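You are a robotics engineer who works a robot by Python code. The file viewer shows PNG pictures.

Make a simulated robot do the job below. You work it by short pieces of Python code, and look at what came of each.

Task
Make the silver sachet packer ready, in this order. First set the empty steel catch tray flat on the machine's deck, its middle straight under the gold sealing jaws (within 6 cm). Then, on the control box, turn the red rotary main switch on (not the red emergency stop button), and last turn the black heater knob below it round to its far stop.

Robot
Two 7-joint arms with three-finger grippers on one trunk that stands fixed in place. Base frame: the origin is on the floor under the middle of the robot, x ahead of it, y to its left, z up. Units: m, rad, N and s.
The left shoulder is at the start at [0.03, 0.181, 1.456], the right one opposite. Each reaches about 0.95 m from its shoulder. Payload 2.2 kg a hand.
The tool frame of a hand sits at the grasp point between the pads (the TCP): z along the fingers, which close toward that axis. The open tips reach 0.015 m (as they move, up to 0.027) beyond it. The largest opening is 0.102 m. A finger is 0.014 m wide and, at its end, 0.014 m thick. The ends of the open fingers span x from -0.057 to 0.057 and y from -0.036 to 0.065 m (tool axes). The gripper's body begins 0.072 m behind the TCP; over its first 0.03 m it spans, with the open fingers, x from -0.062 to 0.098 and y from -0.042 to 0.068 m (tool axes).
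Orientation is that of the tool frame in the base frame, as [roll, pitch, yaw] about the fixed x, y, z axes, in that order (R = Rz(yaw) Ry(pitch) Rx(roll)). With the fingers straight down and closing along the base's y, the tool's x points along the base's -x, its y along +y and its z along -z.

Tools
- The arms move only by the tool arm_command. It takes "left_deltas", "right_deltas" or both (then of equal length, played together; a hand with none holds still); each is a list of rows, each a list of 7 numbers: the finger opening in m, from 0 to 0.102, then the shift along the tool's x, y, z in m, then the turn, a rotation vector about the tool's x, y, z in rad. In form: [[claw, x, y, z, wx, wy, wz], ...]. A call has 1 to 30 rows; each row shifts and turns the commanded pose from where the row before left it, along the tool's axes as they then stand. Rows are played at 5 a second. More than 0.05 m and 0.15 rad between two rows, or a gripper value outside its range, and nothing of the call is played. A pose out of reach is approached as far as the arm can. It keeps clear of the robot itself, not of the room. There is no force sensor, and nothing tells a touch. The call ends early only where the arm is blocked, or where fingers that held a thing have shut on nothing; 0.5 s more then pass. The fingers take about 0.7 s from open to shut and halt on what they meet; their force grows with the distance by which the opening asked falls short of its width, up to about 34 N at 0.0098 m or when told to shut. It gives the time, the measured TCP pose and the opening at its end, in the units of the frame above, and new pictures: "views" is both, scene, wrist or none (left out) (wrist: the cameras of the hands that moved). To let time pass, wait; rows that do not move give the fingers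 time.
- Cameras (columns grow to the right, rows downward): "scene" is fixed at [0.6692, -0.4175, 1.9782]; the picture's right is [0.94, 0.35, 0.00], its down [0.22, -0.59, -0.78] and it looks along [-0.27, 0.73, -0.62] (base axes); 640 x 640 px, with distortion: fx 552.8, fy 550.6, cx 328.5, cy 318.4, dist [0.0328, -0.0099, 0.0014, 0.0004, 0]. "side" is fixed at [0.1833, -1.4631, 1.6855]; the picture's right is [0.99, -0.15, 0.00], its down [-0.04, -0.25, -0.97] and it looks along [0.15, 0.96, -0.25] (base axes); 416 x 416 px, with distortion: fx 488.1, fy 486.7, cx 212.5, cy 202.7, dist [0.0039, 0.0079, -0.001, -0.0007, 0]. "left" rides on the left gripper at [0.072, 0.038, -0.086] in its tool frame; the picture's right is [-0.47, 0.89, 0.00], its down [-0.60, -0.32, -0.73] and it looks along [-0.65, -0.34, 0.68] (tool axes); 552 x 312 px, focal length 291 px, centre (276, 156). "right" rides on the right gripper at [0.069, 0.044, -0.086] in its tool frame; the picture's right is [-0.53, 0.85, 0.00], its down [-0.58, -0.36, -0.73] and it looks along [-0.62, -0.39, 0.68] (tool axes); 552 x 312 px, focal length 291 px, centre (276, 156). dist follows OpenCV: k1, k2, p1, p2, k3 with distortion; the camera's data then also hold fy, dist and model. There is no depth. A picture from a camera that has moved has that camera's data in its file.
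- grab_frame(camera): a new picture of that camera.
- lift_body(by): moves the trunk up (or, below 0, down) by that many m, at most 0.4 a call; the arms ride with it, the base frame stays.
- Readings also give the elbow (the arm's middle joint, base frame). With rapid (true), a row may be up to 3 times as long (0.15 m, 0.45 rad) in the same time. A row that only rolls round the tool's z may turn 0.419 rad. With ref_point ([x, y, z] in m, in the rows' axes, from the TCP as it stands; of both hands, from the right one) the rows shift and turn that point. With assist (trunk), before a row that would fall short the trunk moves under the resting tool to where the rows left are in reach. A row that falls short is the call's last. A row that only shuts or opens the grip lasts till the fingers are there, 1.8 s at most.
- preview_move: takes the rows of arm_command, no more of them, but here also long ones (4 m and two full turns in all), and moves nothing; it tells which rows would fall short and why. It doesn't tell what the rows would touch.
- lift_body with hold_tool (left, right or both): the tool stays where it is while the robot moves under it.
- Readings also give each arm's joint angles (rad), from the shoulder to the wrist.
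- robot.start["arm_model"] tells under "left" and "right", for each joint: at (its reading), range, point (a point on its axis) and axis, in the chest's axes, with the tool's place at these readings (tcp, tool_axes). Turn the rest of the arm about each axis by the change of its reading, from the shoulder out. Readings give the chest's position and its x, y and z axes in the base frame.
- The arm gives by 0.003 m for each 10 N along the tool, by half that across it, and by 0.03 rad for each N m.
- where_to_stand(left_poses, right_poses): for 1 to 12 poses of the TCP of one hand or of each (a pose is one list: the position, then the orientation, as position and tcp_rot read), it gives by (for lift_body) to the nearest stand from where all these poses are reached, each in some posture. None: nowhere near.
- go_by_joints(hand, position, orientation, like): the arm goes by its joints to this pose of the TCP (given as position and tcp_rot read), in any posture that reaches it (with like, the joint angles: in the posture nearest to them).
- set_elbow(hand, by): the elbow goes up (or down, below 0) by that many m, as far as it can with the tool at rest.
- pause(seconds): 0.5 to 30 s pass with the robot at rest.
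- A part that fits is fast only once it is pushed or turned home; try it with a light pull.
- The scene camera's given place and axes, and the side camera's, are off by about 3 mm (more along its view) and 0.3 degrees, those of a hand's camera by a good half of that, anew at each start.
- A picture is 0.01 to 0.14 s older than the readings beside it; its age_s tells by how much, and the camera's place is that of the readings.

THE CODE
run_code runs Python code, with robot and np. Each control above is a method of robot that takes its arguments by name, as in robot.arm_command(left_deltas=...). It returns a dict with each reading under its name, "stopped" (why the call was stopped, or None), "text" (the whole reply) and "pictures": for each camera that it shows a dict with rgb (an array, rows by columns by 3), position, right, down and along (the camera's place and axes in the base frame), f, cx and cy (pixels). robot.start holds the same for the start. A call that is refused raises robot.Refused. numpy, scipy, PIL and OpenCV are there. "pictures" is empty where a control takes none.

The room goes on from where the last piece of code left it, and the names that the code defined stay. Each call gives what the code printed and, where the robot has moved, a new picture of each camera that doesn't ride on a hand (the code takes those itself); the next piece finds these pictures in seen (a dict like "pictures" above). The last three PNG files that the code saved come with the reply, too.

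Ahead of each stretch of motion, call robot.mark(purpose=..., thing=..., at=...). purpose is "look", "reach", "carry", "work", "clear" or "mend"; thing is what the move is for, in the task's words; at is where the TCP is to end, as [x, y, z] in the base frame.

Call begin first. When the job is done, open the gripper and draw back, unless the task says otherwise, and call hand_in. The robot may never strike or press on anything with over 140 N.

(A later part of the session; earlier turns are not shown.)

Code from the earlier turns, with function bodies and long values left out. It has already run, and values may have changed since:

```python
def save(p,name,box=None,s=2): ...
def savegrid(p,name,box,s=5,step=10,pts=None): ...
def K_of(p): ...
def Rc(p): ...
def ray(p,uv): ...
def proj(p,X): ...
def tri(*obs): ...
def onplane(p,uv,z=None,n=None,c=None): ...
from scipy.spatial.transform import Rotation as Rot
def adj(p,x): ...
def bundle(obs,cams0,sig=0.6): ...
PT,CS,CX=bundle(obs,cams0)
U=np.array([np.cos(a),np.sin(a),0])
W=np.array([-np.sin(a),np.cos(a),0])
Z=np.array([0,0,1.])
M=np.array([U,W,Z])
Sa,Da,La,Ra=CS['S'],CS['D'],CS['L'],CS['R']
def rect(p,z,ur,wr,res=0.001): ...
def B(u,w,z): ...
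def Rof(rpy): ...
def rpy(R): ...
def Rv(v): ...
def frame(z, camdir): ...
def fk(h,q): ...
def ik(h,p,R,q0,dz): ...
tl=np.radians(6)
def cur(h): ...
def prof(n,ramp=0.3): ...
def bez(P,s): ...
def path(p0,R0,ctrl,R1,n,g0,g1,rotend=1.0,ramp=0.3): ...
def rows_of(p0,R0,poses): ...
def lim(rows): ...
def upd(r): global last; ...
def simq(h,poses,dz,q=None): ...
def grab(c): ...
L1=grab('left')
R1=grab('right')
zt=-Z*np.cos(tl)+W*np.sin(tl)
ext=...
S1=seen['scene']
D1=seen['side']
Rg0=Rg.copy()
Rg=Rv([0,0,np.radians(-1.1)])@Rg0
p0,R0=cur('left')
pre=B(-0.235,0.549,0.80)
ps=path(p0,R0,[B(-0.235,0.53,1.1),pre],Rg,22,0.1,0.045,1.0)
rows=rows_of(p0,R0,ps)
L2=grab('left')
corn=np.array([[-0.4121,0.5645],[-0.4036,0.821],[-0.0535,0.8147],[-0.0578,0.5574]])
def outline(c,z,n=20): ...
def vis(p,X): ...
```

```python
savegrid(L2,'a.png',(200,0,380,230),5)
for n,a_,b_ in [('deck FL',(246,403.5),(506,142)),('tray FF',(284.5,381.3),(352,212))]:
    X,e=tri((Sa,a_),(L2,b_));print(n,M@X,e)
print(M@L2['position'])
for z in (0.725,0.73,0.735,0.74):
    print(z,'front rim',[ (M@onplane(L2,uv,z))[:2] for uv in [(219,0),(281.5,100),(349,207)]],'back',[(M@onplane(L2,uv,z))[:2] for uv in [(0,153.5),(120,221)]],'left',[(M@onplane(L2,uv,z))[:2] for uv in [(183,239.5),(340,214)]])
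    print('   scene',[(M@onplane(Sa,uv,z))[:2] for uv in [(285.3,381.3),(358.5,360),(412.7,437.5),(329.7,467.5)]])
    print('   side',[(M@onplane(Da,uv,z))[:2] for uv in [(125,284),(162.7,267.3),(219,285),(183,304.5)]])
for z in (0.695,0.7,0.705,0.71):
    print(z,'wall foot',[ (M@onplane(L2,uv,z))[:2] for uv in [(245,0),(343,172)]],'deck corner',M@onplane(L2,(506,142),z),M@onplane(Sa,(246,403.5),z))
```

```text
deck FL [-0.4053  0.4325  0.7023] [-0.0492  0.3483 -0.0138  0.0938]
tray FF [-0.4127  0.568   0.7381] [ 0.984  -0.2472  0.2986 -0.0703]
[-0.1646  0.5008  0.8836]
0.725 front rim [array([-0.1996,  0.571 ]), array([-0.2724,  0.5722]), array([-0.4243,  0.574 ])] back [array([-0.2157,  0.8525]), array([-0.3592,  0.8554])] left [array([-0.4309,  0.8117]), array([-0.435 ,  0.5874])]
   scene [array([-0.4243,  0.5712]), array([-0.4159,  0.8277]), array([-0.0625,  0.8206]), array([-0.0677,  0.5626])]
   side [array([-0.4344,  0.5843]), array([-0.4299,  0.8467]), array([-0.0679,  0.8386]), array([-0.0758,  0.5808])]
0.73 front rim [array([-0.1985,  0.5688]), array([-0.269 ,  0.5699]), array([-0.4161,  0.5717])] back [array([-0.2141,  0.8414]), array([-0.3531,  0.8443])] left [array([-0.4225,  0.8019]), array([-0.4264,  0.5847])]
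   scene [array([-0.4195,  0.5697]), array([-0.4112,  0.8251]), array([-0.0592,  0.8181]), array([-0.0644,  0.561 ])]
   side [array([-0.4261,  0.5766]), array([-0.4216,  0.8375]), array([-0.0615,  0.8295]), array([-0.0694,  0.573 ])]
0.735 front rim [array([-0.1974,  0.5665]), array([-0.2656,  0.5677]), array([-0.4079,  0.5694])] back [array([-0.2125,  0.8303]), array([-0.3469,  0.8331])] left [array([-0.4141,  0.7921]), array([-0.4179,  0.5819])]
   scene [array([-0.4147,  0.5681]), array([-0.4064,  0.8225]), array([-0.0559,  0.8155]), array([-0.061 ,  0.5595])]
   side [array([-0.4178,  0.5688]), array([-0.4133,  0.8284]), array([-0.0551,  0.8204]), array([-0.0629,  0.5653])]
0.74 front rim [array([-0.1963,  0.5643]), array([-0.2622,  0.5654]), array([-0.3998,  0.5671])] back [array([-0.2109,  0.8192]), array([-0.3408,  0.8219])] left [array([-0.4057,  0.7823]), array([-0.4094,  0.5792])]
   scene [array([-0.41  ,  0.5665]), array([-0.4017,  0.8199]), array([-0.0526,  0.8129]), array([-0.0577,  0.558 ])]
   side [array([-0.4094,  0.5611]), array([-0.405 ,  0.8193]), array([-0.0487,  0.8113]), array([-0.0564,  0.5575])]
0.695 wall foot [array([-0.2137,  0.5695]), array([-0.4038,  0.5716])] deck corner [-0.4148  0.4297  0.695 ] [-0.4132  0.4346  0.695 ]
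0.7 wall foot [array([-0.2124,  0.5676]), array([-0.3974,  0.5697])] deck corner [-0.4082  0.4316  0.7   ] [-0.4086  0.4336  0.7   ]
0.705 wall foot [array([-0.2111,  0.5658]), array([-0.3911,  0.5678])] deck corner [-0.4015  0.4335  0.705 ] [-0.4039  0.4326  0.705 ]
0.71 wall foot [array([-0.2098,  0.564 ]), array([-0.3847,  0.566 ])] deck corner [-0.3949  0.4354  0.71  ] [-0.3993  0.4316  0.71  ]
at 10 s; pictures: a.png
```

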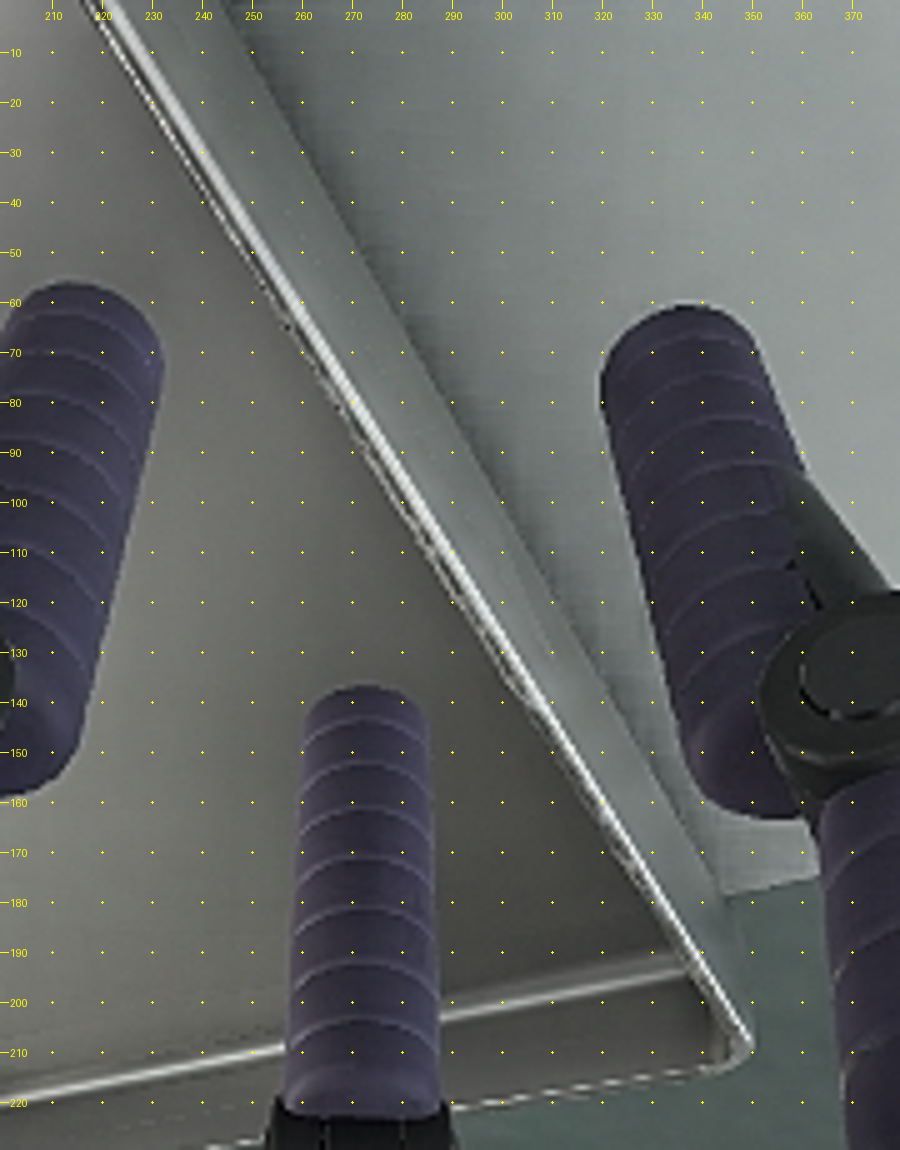

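```python
print('inner foot',M@onplane(L2,(337,190),n=U,c=-0.402),M@onplane(L2,(183,221),n=U,c=-0.399))
tl=np.radians(4);zt=-Z*np.cos(tl)+W*np.sin(tl)
Rg0=np.array([U,np.cross(zt,U),zt]).T
Rg=Rv([0,0,np.radians(-1.0)])@Rg0
gp=B(-0.235,0.567,0.740)
p0,R0=cur('left')
rows=rows_of(p0,R0,path(p0,R0,[gp],Rg,6,0.045,0.03))
rows.append([0,0,0,0,0,0,0])
r=upd(robot.arm_command(left_deltas=rows))
L3=grab('left');save(L3,'left.png')
print(M@cur('left')[0],Rot.from_matrix(cur('left')[1]@Rg.T).as_rotvec())
```

```text
inner foot [-0.402   0.5785  0.7169] [-0.399   0.7852  0.7172]
time_s: 12.5
left_position: [0.2345, 0.5681, 0.7416]
left_tcp_rot: [-3.099, 0.001, -0.805]
left_grip_width: 0.0081
left_joint angles: [1.134, 0.295, 0.834, 1.431, -0.532, 0.255, 1.693]
left_elbow: [0.1316, 0.4626, 1.2924]
right_position: [0.3402, -0.0532, 1.4219]
right_tcp_rot: [-3.14, -0.002, 3.14]
right_grip_width: 0.0995
right_joint angles: [-0.754, 0.182, -0.152, 1.497, -0.264, 1.852, 0.712]
right_elbow: [0.0875, -0.2579, 1.5206]
left joints allow a turn about the tool's z of: [5.411, -1.571]
trunk travel left (down, up): [-0.24, 0.3]
chest position: [0.0015, 0.0015, 1.1556]
chest axes: [[1.0, 0.0001, -0.0017], [-0.0001, 1.0, -0.0018], [0.0017, 0.0018, 1.0]]
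[-0.2359  0.5675  0.7416] [-0.0182  0.0203 -0.0021]
at 13 s; pictures: scene, side, left.png
```

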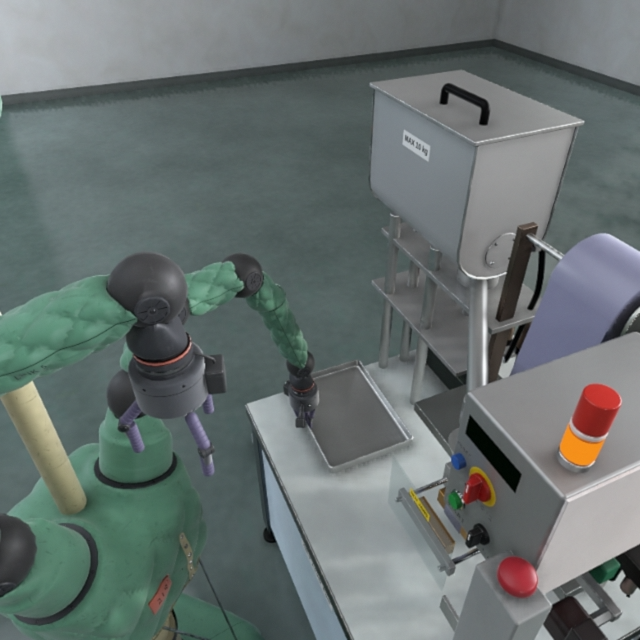

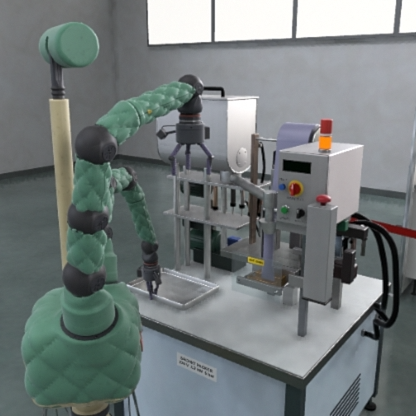

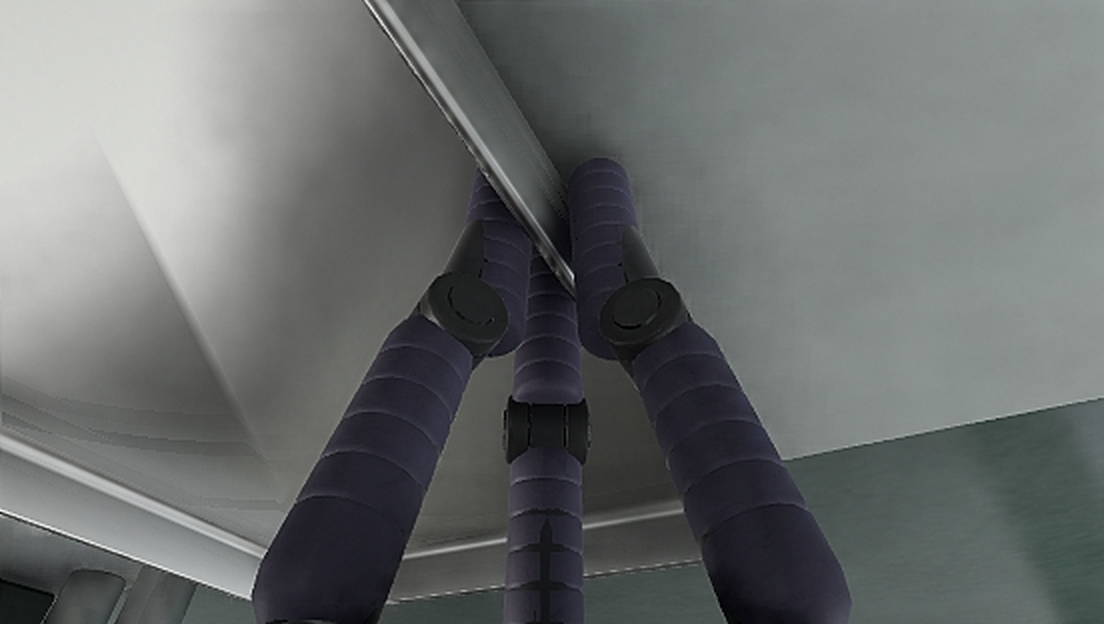

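```python
robot.mark(purpose='carry',thing='steel catch tray',at=[float(v) for v in B(0.232,0.55,0.741)])
p0,R0=cur('left')
tp=p0+B(0.012,-0.003,0.022)
rows=rows_of(p0,Rg,path(p0,Rg,[p0+B(0,0,0.018),tp],Rg,5,0,0))
r=upd(robot.arm_command(left_deltas=rows))
L4=grab('left');S4=adj(grab('scene'),CX['S']);D4=adj(grab('side'),CX['D'])
print(M@cur('left')[0],M@Rot.from_matrix(cur('left')[1]@Rg.T).as_rotvec())
save(L4,'left.png')
savegrid(S4,'a.png',(275,345,430,480),7)
savegrid(D4,'b.png',(115,245,235,325),10)
```

```text
time_s: 14.2
left_position: [0.2421, 0.5563, 0.7632]
left_tcp_rot: [-3.081, -0.002, -0.803]
left_grip_width: 0.0078
left_joint angles: [1.105, 0.204, 0.873, 1.477, -0.553, 0.248, 1.74]
left_elbow: [0.1282, 0.4491, 1.3137]
right_position: [0.3406, -0.0528, 1.4219]
right_tcp_rot: [-3.14, -0.002, 3.14]
right_grip_width: 0.0995
right_joint angles: [-0.756, 0.182, -0.152, 1.497, -0.264, 1.852, 0.712]
right_elbow: [0.0875, -0.2579, 1.5206]
left joints allow a turn about the tool's z of: [5.411, -1.396]
trunk travel left (down, up): [-0.24, 0.3]
chest position: [0.0019, 0.0018, 1.1556]
chest axes: [[1.0, 0.0, -0.0021], [0.0, 1.0, -0.0022], [0.0021, 0.0022, 1.0]]
[-0.2222  0.5646  0.7632] [-0.0093 -0.0018 -0.0002]
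at 14 s; pictures: scene, side, left.png, a.png, b.png
```

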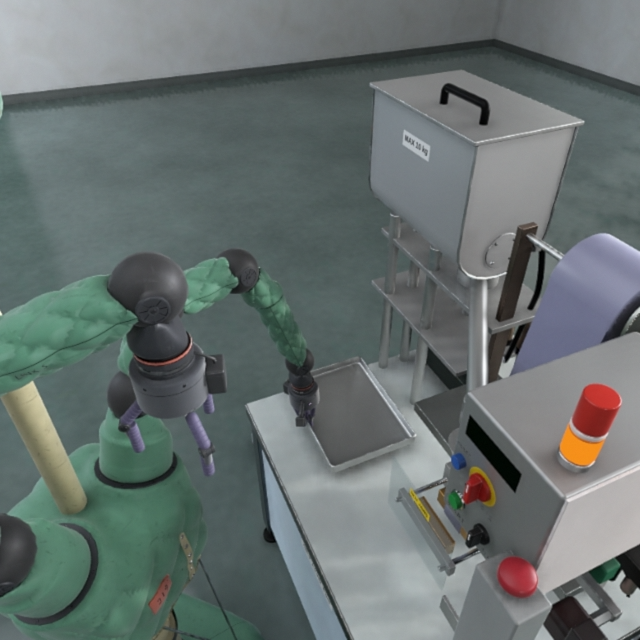

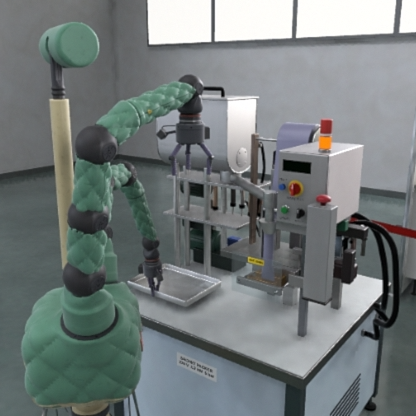

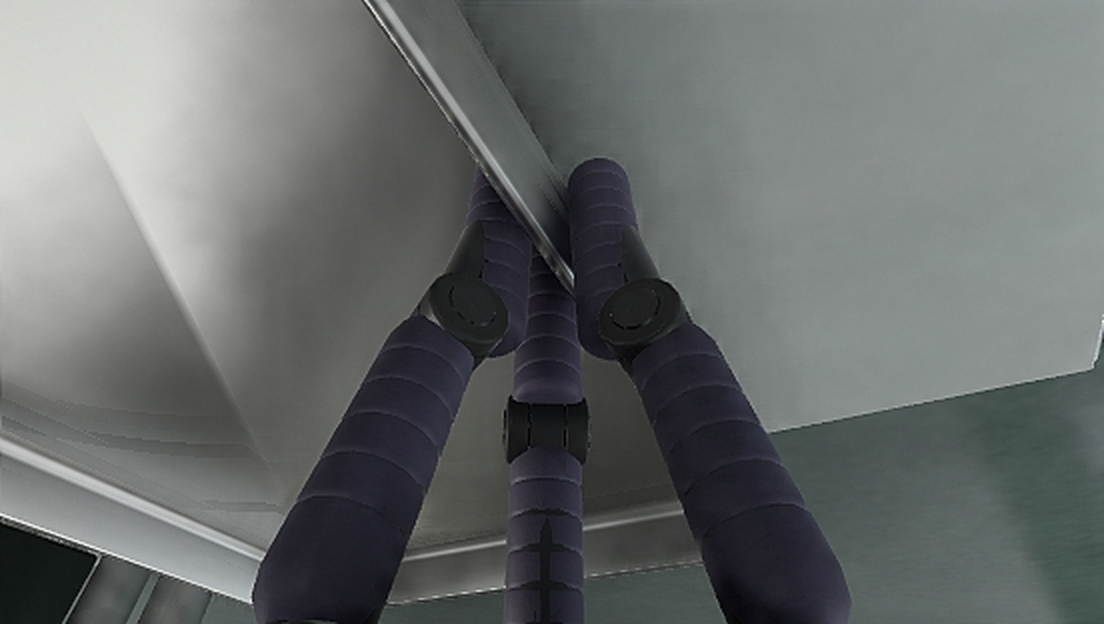

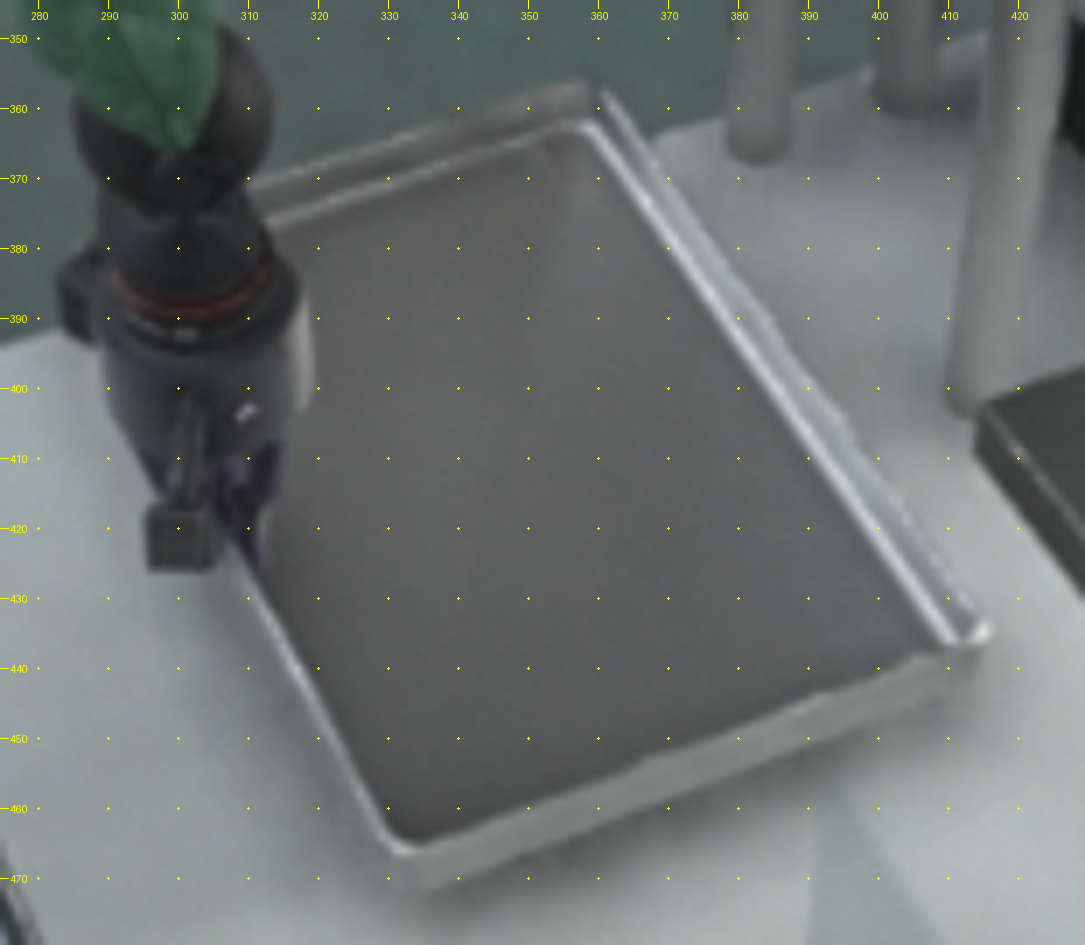

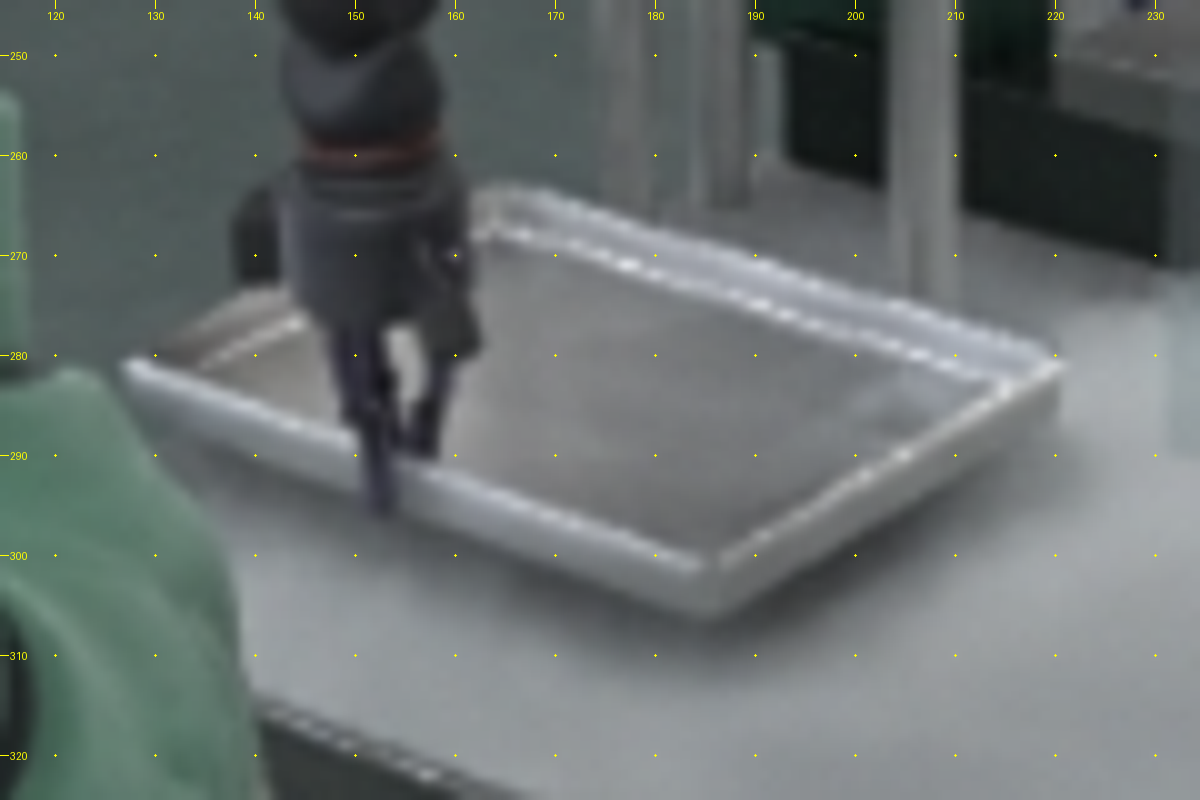

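```python
for n,a_,b_ in [('FB',(360,356),(165,262.5)),('NB',(416.5,435),(221.3,280.5)),('NF',(331,467),(185,302))]:
    X,e=tri((S4,a_),(D4,b_));print(n,M@X,e)
post=np.array([B(u,w,z) for u,w in[(0.423,0.677),(0.448,0.677),(0.423,0.702)] for z in (0.702,0.8,0.9,1.0)])
jaws=np.array([B(u,w,0.907) for u in(0.2065,0.3255) for w in (0.662,0.702)])
savegrid(L1,'a.png',(290,10,420,180),7,10,proj(L1,np.r_[post,jaws]))
savegrid(La,'b.png',(280,0,400,110),8,10,proj(La,np.r_[post,jaws]))
savegrid(D4,'c.png',(220,240,340,345),9,10,proj(D4,np.r_[post,jaws]))
```

```text
FB [-0.3864  0.8164  0.7717] [ 0.0498  0.0518 -0.0964 -0.0587]
NB [-0.0392  0.8146  0.7645] [ 0.1039  0.0939 -0.2233 -0.0935]
NF [-0.0467  0.5571  0.7555] [ 0.1822  0.1737 -0.3688 -0.1816]
at 14 s; pictures: a.png, b.png, c.png
```

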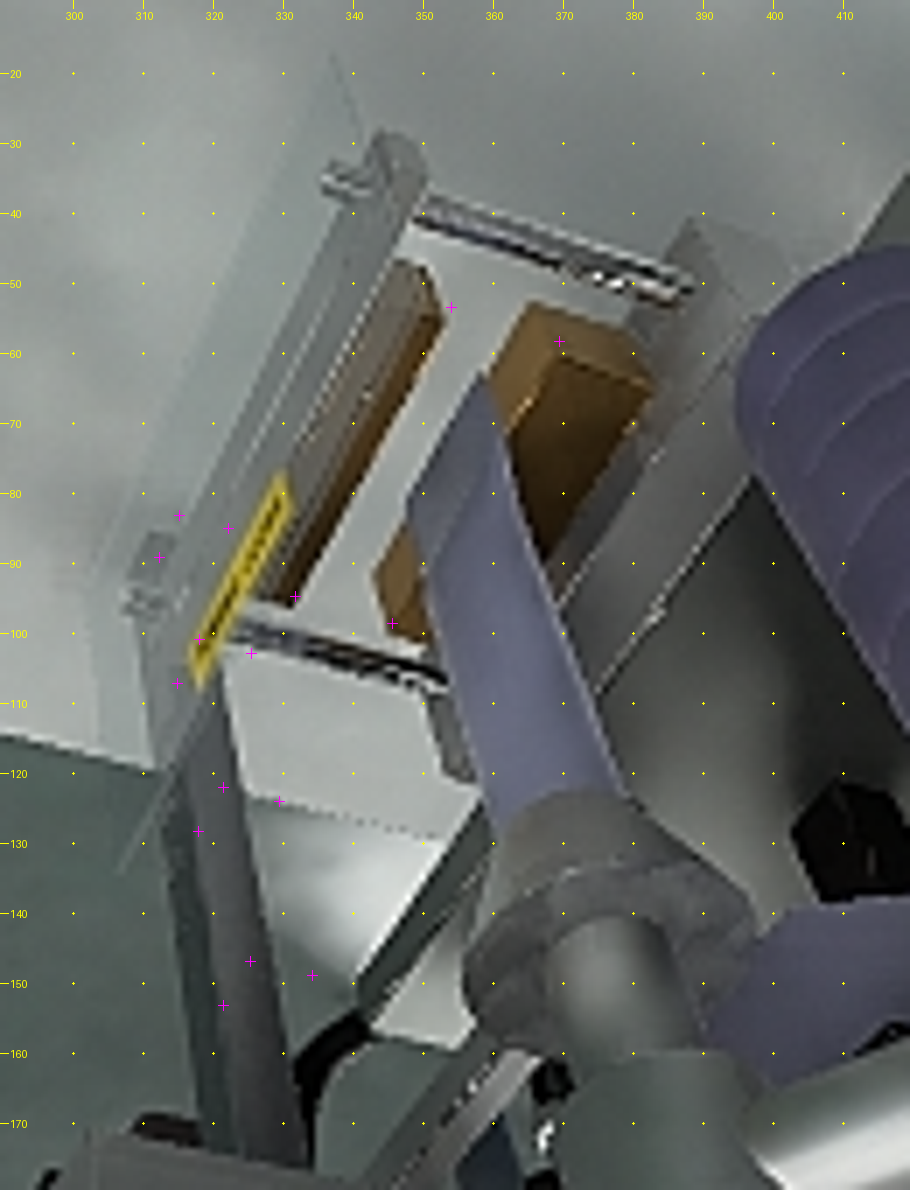

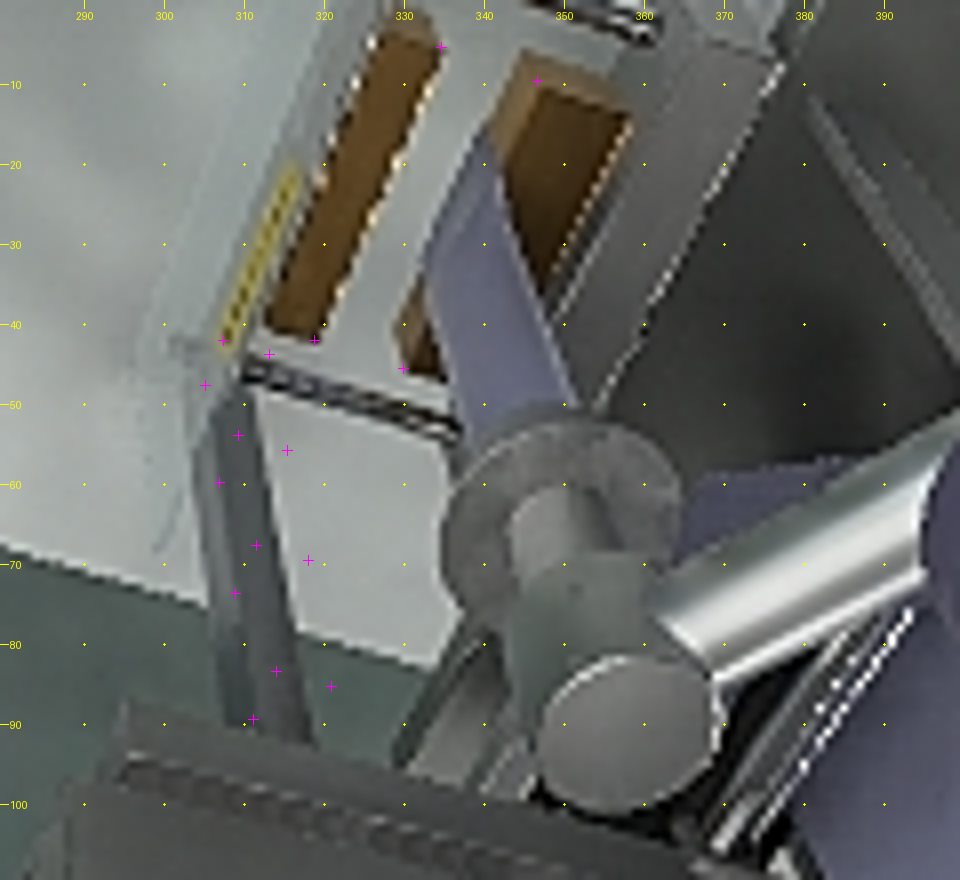

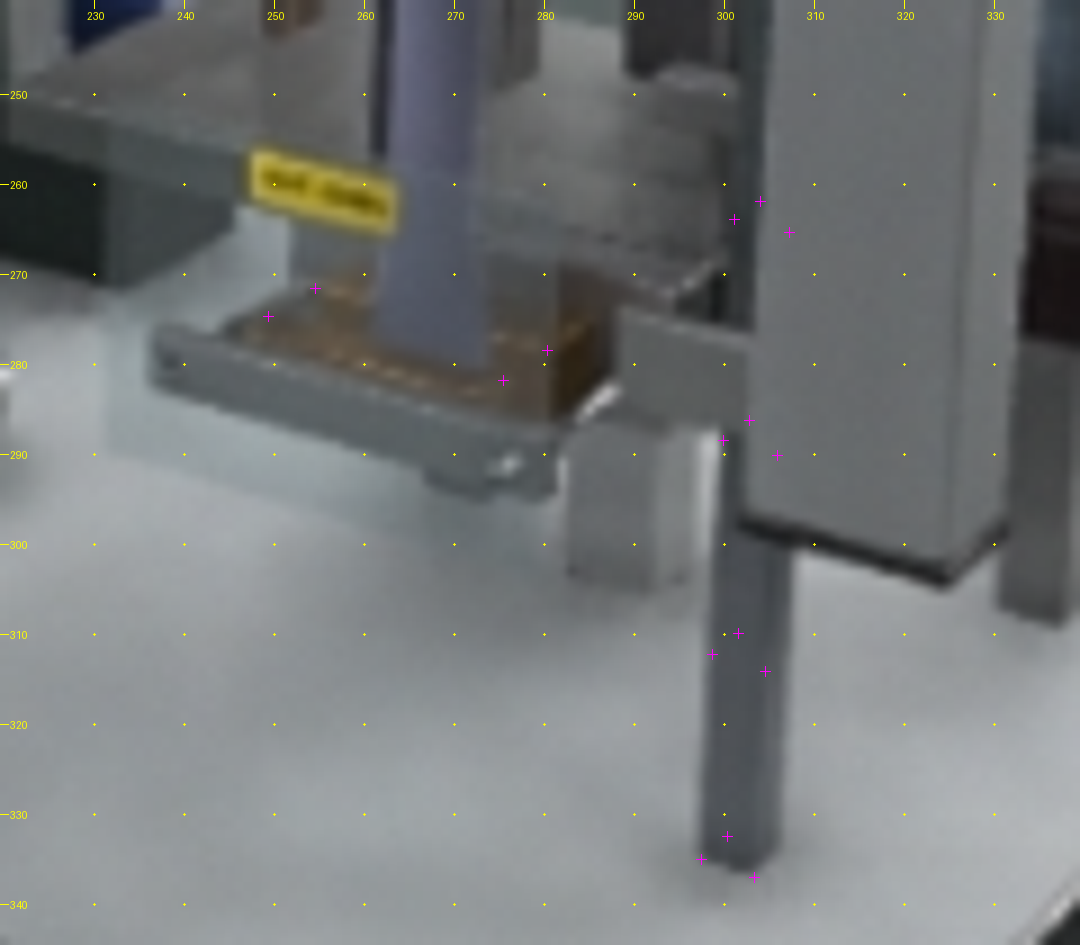

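```python
tl=np.radians(2.9);zt=-Z*np.cos(tl)+W*np.sin(tl)
Rp=np.array([U,np.cross(zt,U),zt]).T
p0,R0=cur('left')
tp=B(0.234,0.548,0.7405)
n=22;s=prof(n,0.4)
m0=M@p0;m1=M@tp
def sm(x): x=np.clip(x,0,1);return x*x*(3-2*x)
rv=Rot.from_matrix(Rp@Rg.T).as_rotvec()
s=np.r_[s,1,1];n=len(s)
ps=[(B(m0[0]+(m1[0]-m0[0])*si,m0[1]+(m1[1]-m0[1])*sm(si/0.6),m0[2]+(m1[2]-m0[2])*sm((i+1-(n-7))/7)),Rv(rv*si)@Rg,0) for i,si in enumerate(s)]
rows=rows_of(p0,Rg,ps);print(lim(rows))
pv=robot.preview_move(left_deltas=rows)['text'];print(pv)
if 'every row' in pv:
    r=upd(robot.arm_command(left_deltas=rows))
    L5=grab('left');S5=adj(grab('scene'),CX['S']);D5=adj(grab('side'),CX['D'])
    print(M@cur('left')[0],M@Rot.from_matrix(cur('left')[1]@Rp.T).as_rotvec())
    save(L5,'left.png')
    savegrid(S5,'a.png',(320,440,520,640),5)
    savegrid(D5,'b.png',(190,240,330,360),8)
```

```text
(np.float64(0.029296810800884344), np.float64(0.0016610924913434666))
every row is in reach
time_s: 20.3
left_position: [0.5519, 0.2228, 0.7411]
left_tcp_rot: [-3.084, -0.004, -0.787]
left_grip_width: 0.0076
left_joint angles: [0.182, 0.592, 1.073, 0.862, -0.686, 0.609, 2.735]
left_elbow: [0.3131, 0.2637, 1.2323]
right_position: [0.3387, -0.053, 1.4219]
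right_tcp_rot: [-3.14, -0.002, 3.14]
right_grip_width: 0.0995
right_joint angles: [-0.761, 0.204, -0.201, 1.52, -0.264, 1.854, 0.717]
right_elbow: [0.0875, -0.2579, 1.5206]
left joints allow a turn about the tool's z of: [5.934, -0.349]
trunk travel left (down, up): [-0.24, 0.3]
chest position: [0.0047, 0.0006, 1.1531]
chest axes: [[1.0, 0.0, -0.0034], [0.0, 1.0, -0.0007], [0.0034, 0.0007, 1.0]]
[0.2327 0.5478 0.7411] [ 0.007  -0.004  -0.0016]
at 20 s; pictures: scene, side, left.png, a.png, b.png
```

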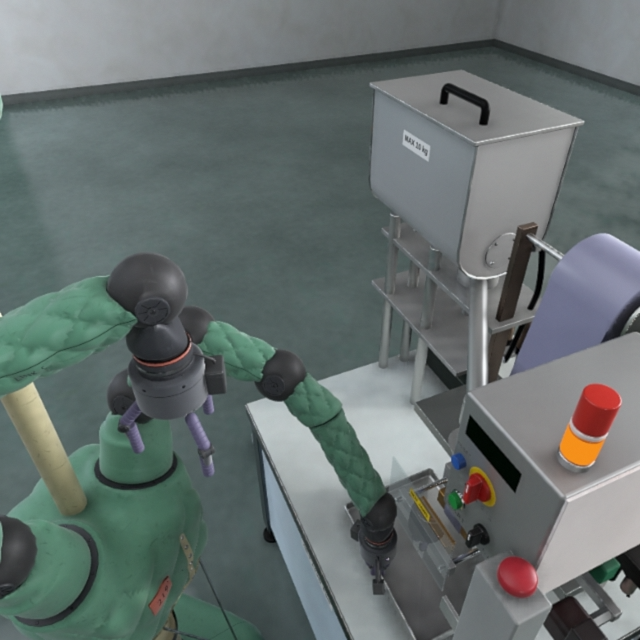

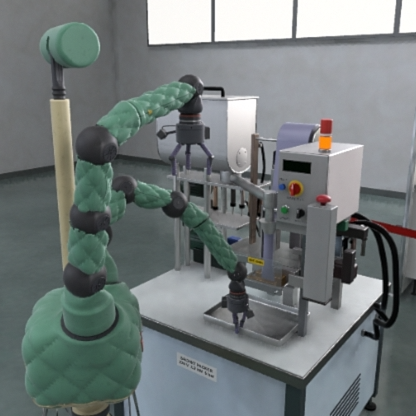

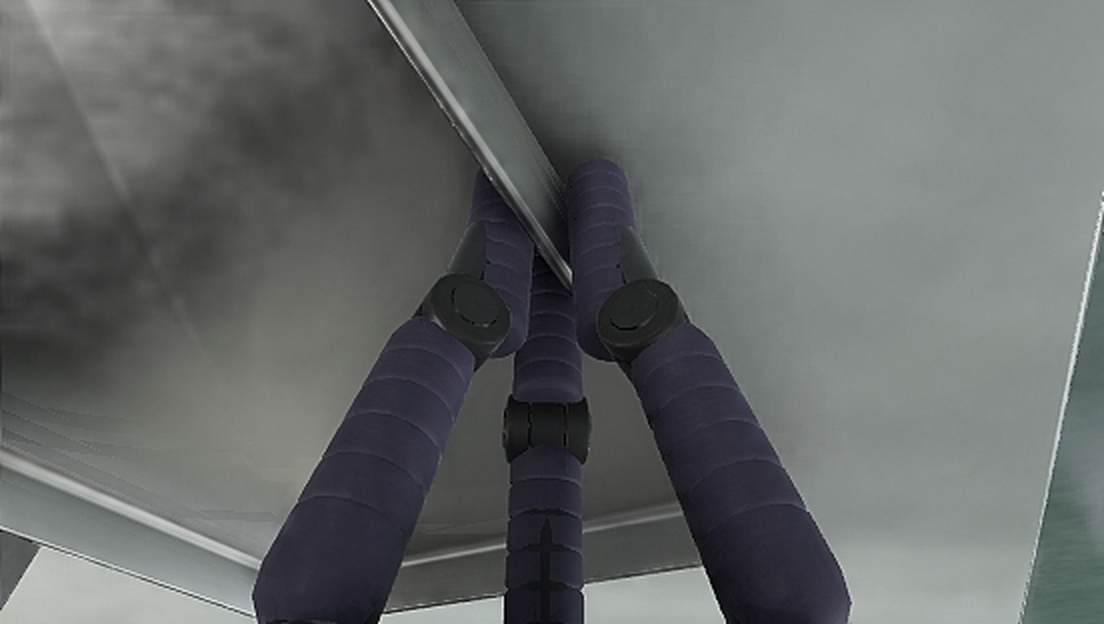

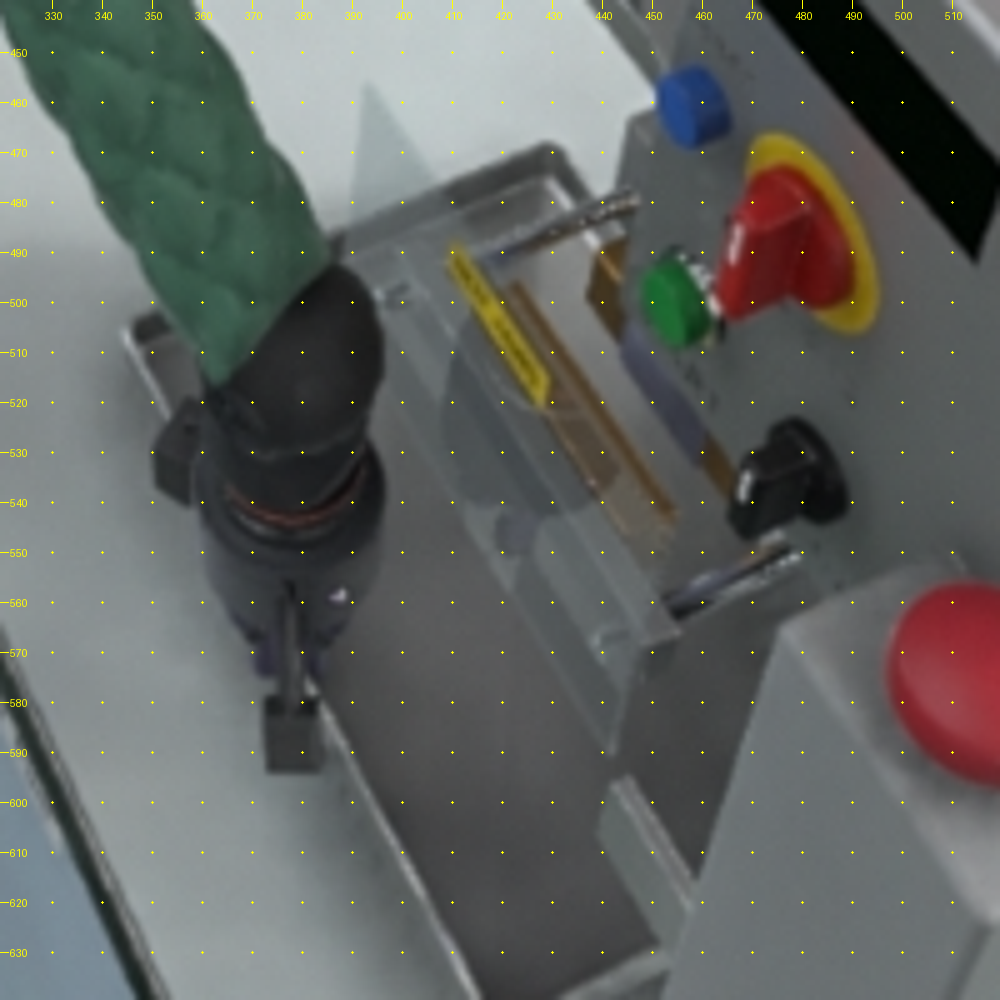

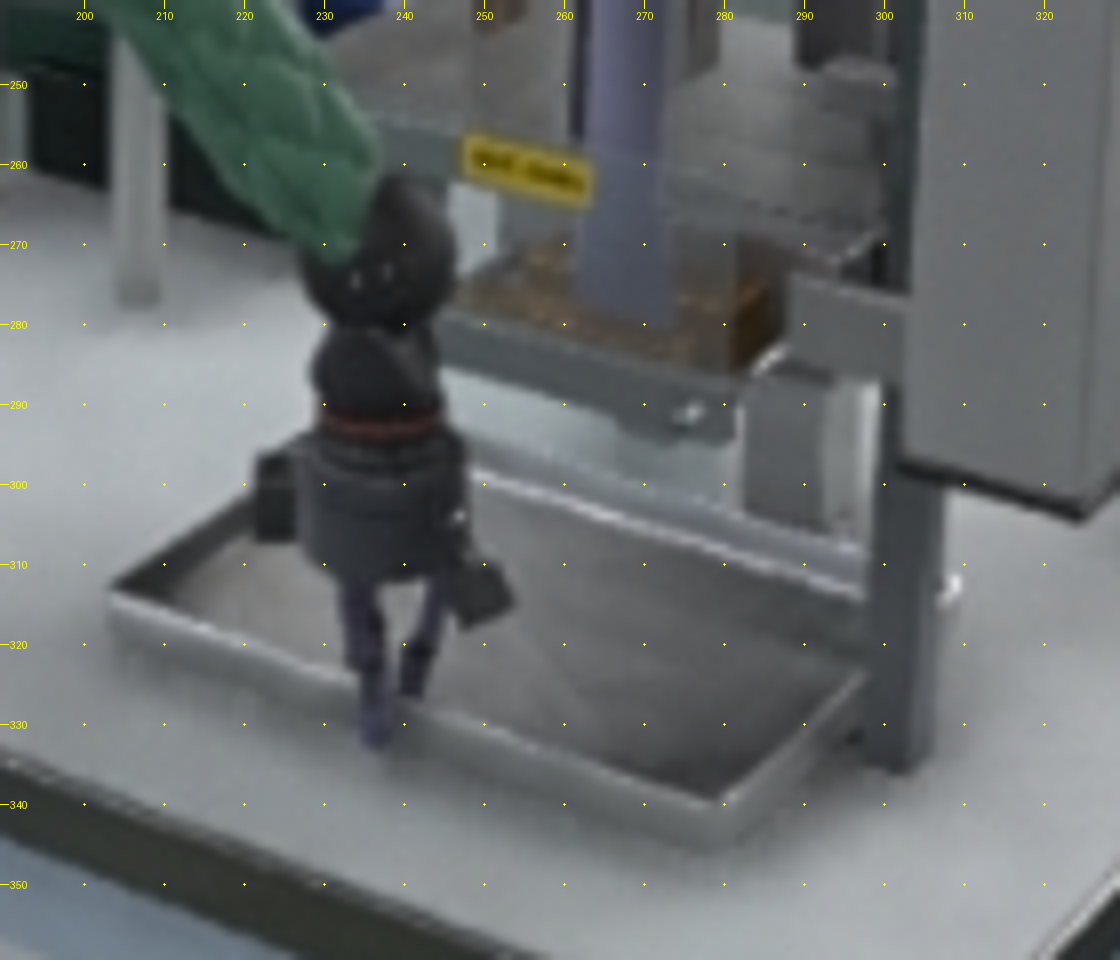

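```python
cs=[M@onplane(S5,(343.5,505),0.738),M@onplane(S5,(431,467.5),0.738),M@onplane(D5,(203,313),0.738),M@onplane(D5,(279.5,341),0.738),M@onplane(D5,(310,311.5),0.738)]
print(np.array(cs))
mid=(cs[0]+cs[1]+cs[3]+cs[4])/4;off=np.linalg.norm(mid[:2]-[0.266,0.682]);print('mid',mid,'off',off)
p0,R0=cur('left');m0=M@p0
rest=B(0.10,0.46,0.86);Rrest=Rv([0,0,-0.35])@Rp
ps=path(p0,R0,[B(m0[0],m0[1]-0.003,0.81),B(m0[0],m0[1]-0.02,0.85),rest],Rrest,11,0.036,0.036)
for p,R,g in ps: print(M@p)
rows=[[0.036,0,0,0,0,0,0]]+rows_of(p0,R0,ps);print(lim(rows))
pv=robot.preview_move(left_deltas=rows)['text'];print(pv)
if off<0.045 and 'every row' in pv:
    robot.mark(purpose='clear',thing='steel catch tray',at=[float(v) for v in rest])
    r=upd(robot.arm_command(left_deltas=rows))
    S6=adj(grab('scene'),CX['S']);D6=adj(grab('side'),CX['D'])
    savegrid(D6,'a.png',(190,240,330,360),8)
    savegrid(S6,'b.png',(440,455,510,560),11,5)
    savegrid(D6,'c.png',(275,172,315,228),20,5)
```

```text
[[0.0578 0.5431 0.738 ]
 [0.0533 0.8052 0.738 ]
 [0.0564 0.5495 0.738 ]
 [0.416  0.5411 0.738 ]
 [0.406  0.8217 0.738 ]]
mid [0.2333 0.6778 0.738 ] off 0.03299990727937263
[0.2327 0.5475 0.7474]
[0.2325 0.546  0.7648]
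[0.2304 0.5419 0.7891]
[0.2226 0.5336 0.813 ]
[0.2074 0.5217 0.8311]
[0.1875 0.5085 0.8428]
[0.1655 0.4953 0.8502]
[0.1427 0.4825 0.855 ]
[0.121  0.4709 0.858 ]
[0.1056 0.4629 0.8596]
[0.1  0.46 0.86]
(np.float64(0.026655086643189427), np.float64(0.0403455669858035))
every row is in reach
time_s: 23.5
left_position: [0.3967, 0.2555, 0.8625]
left_tcp_rot: [-3.094, -0.004, -1.134]
left_grip_width: 0.0335
left_joint angles: [0.243, -0.15, 1.22, 1.532, -0.742, 0.522, 2.403]
left_elbow: [0.1802, 0.2965, 1.3718]
right_position: [0.3384, -0.0532, 1.422]
right_tcp_rot: [-3.14, -0.002, 3.14]
right_grip_width: 0.0995
right_joint angles: [-0.757, 0.208, -0.201, 1.517, -0.262, 1.854, 0.714]
right_elbow: [0.0867, -0.2604, 1.5206]
left joints allow a turn about the tool's z of: [5.934, -0.698]
trunk travel left (down, up): [-0.24, 0.3]
chest position: [0.0024, 0.0013, 1.1542]
chest axes: [[1.0, 0.0, -0.002], [0.0, 1.0, -0.0005], [0.002, 0.0005, 1.0]]
at 24 s; pictures: scene, side, a.png, b.png, c.png
```

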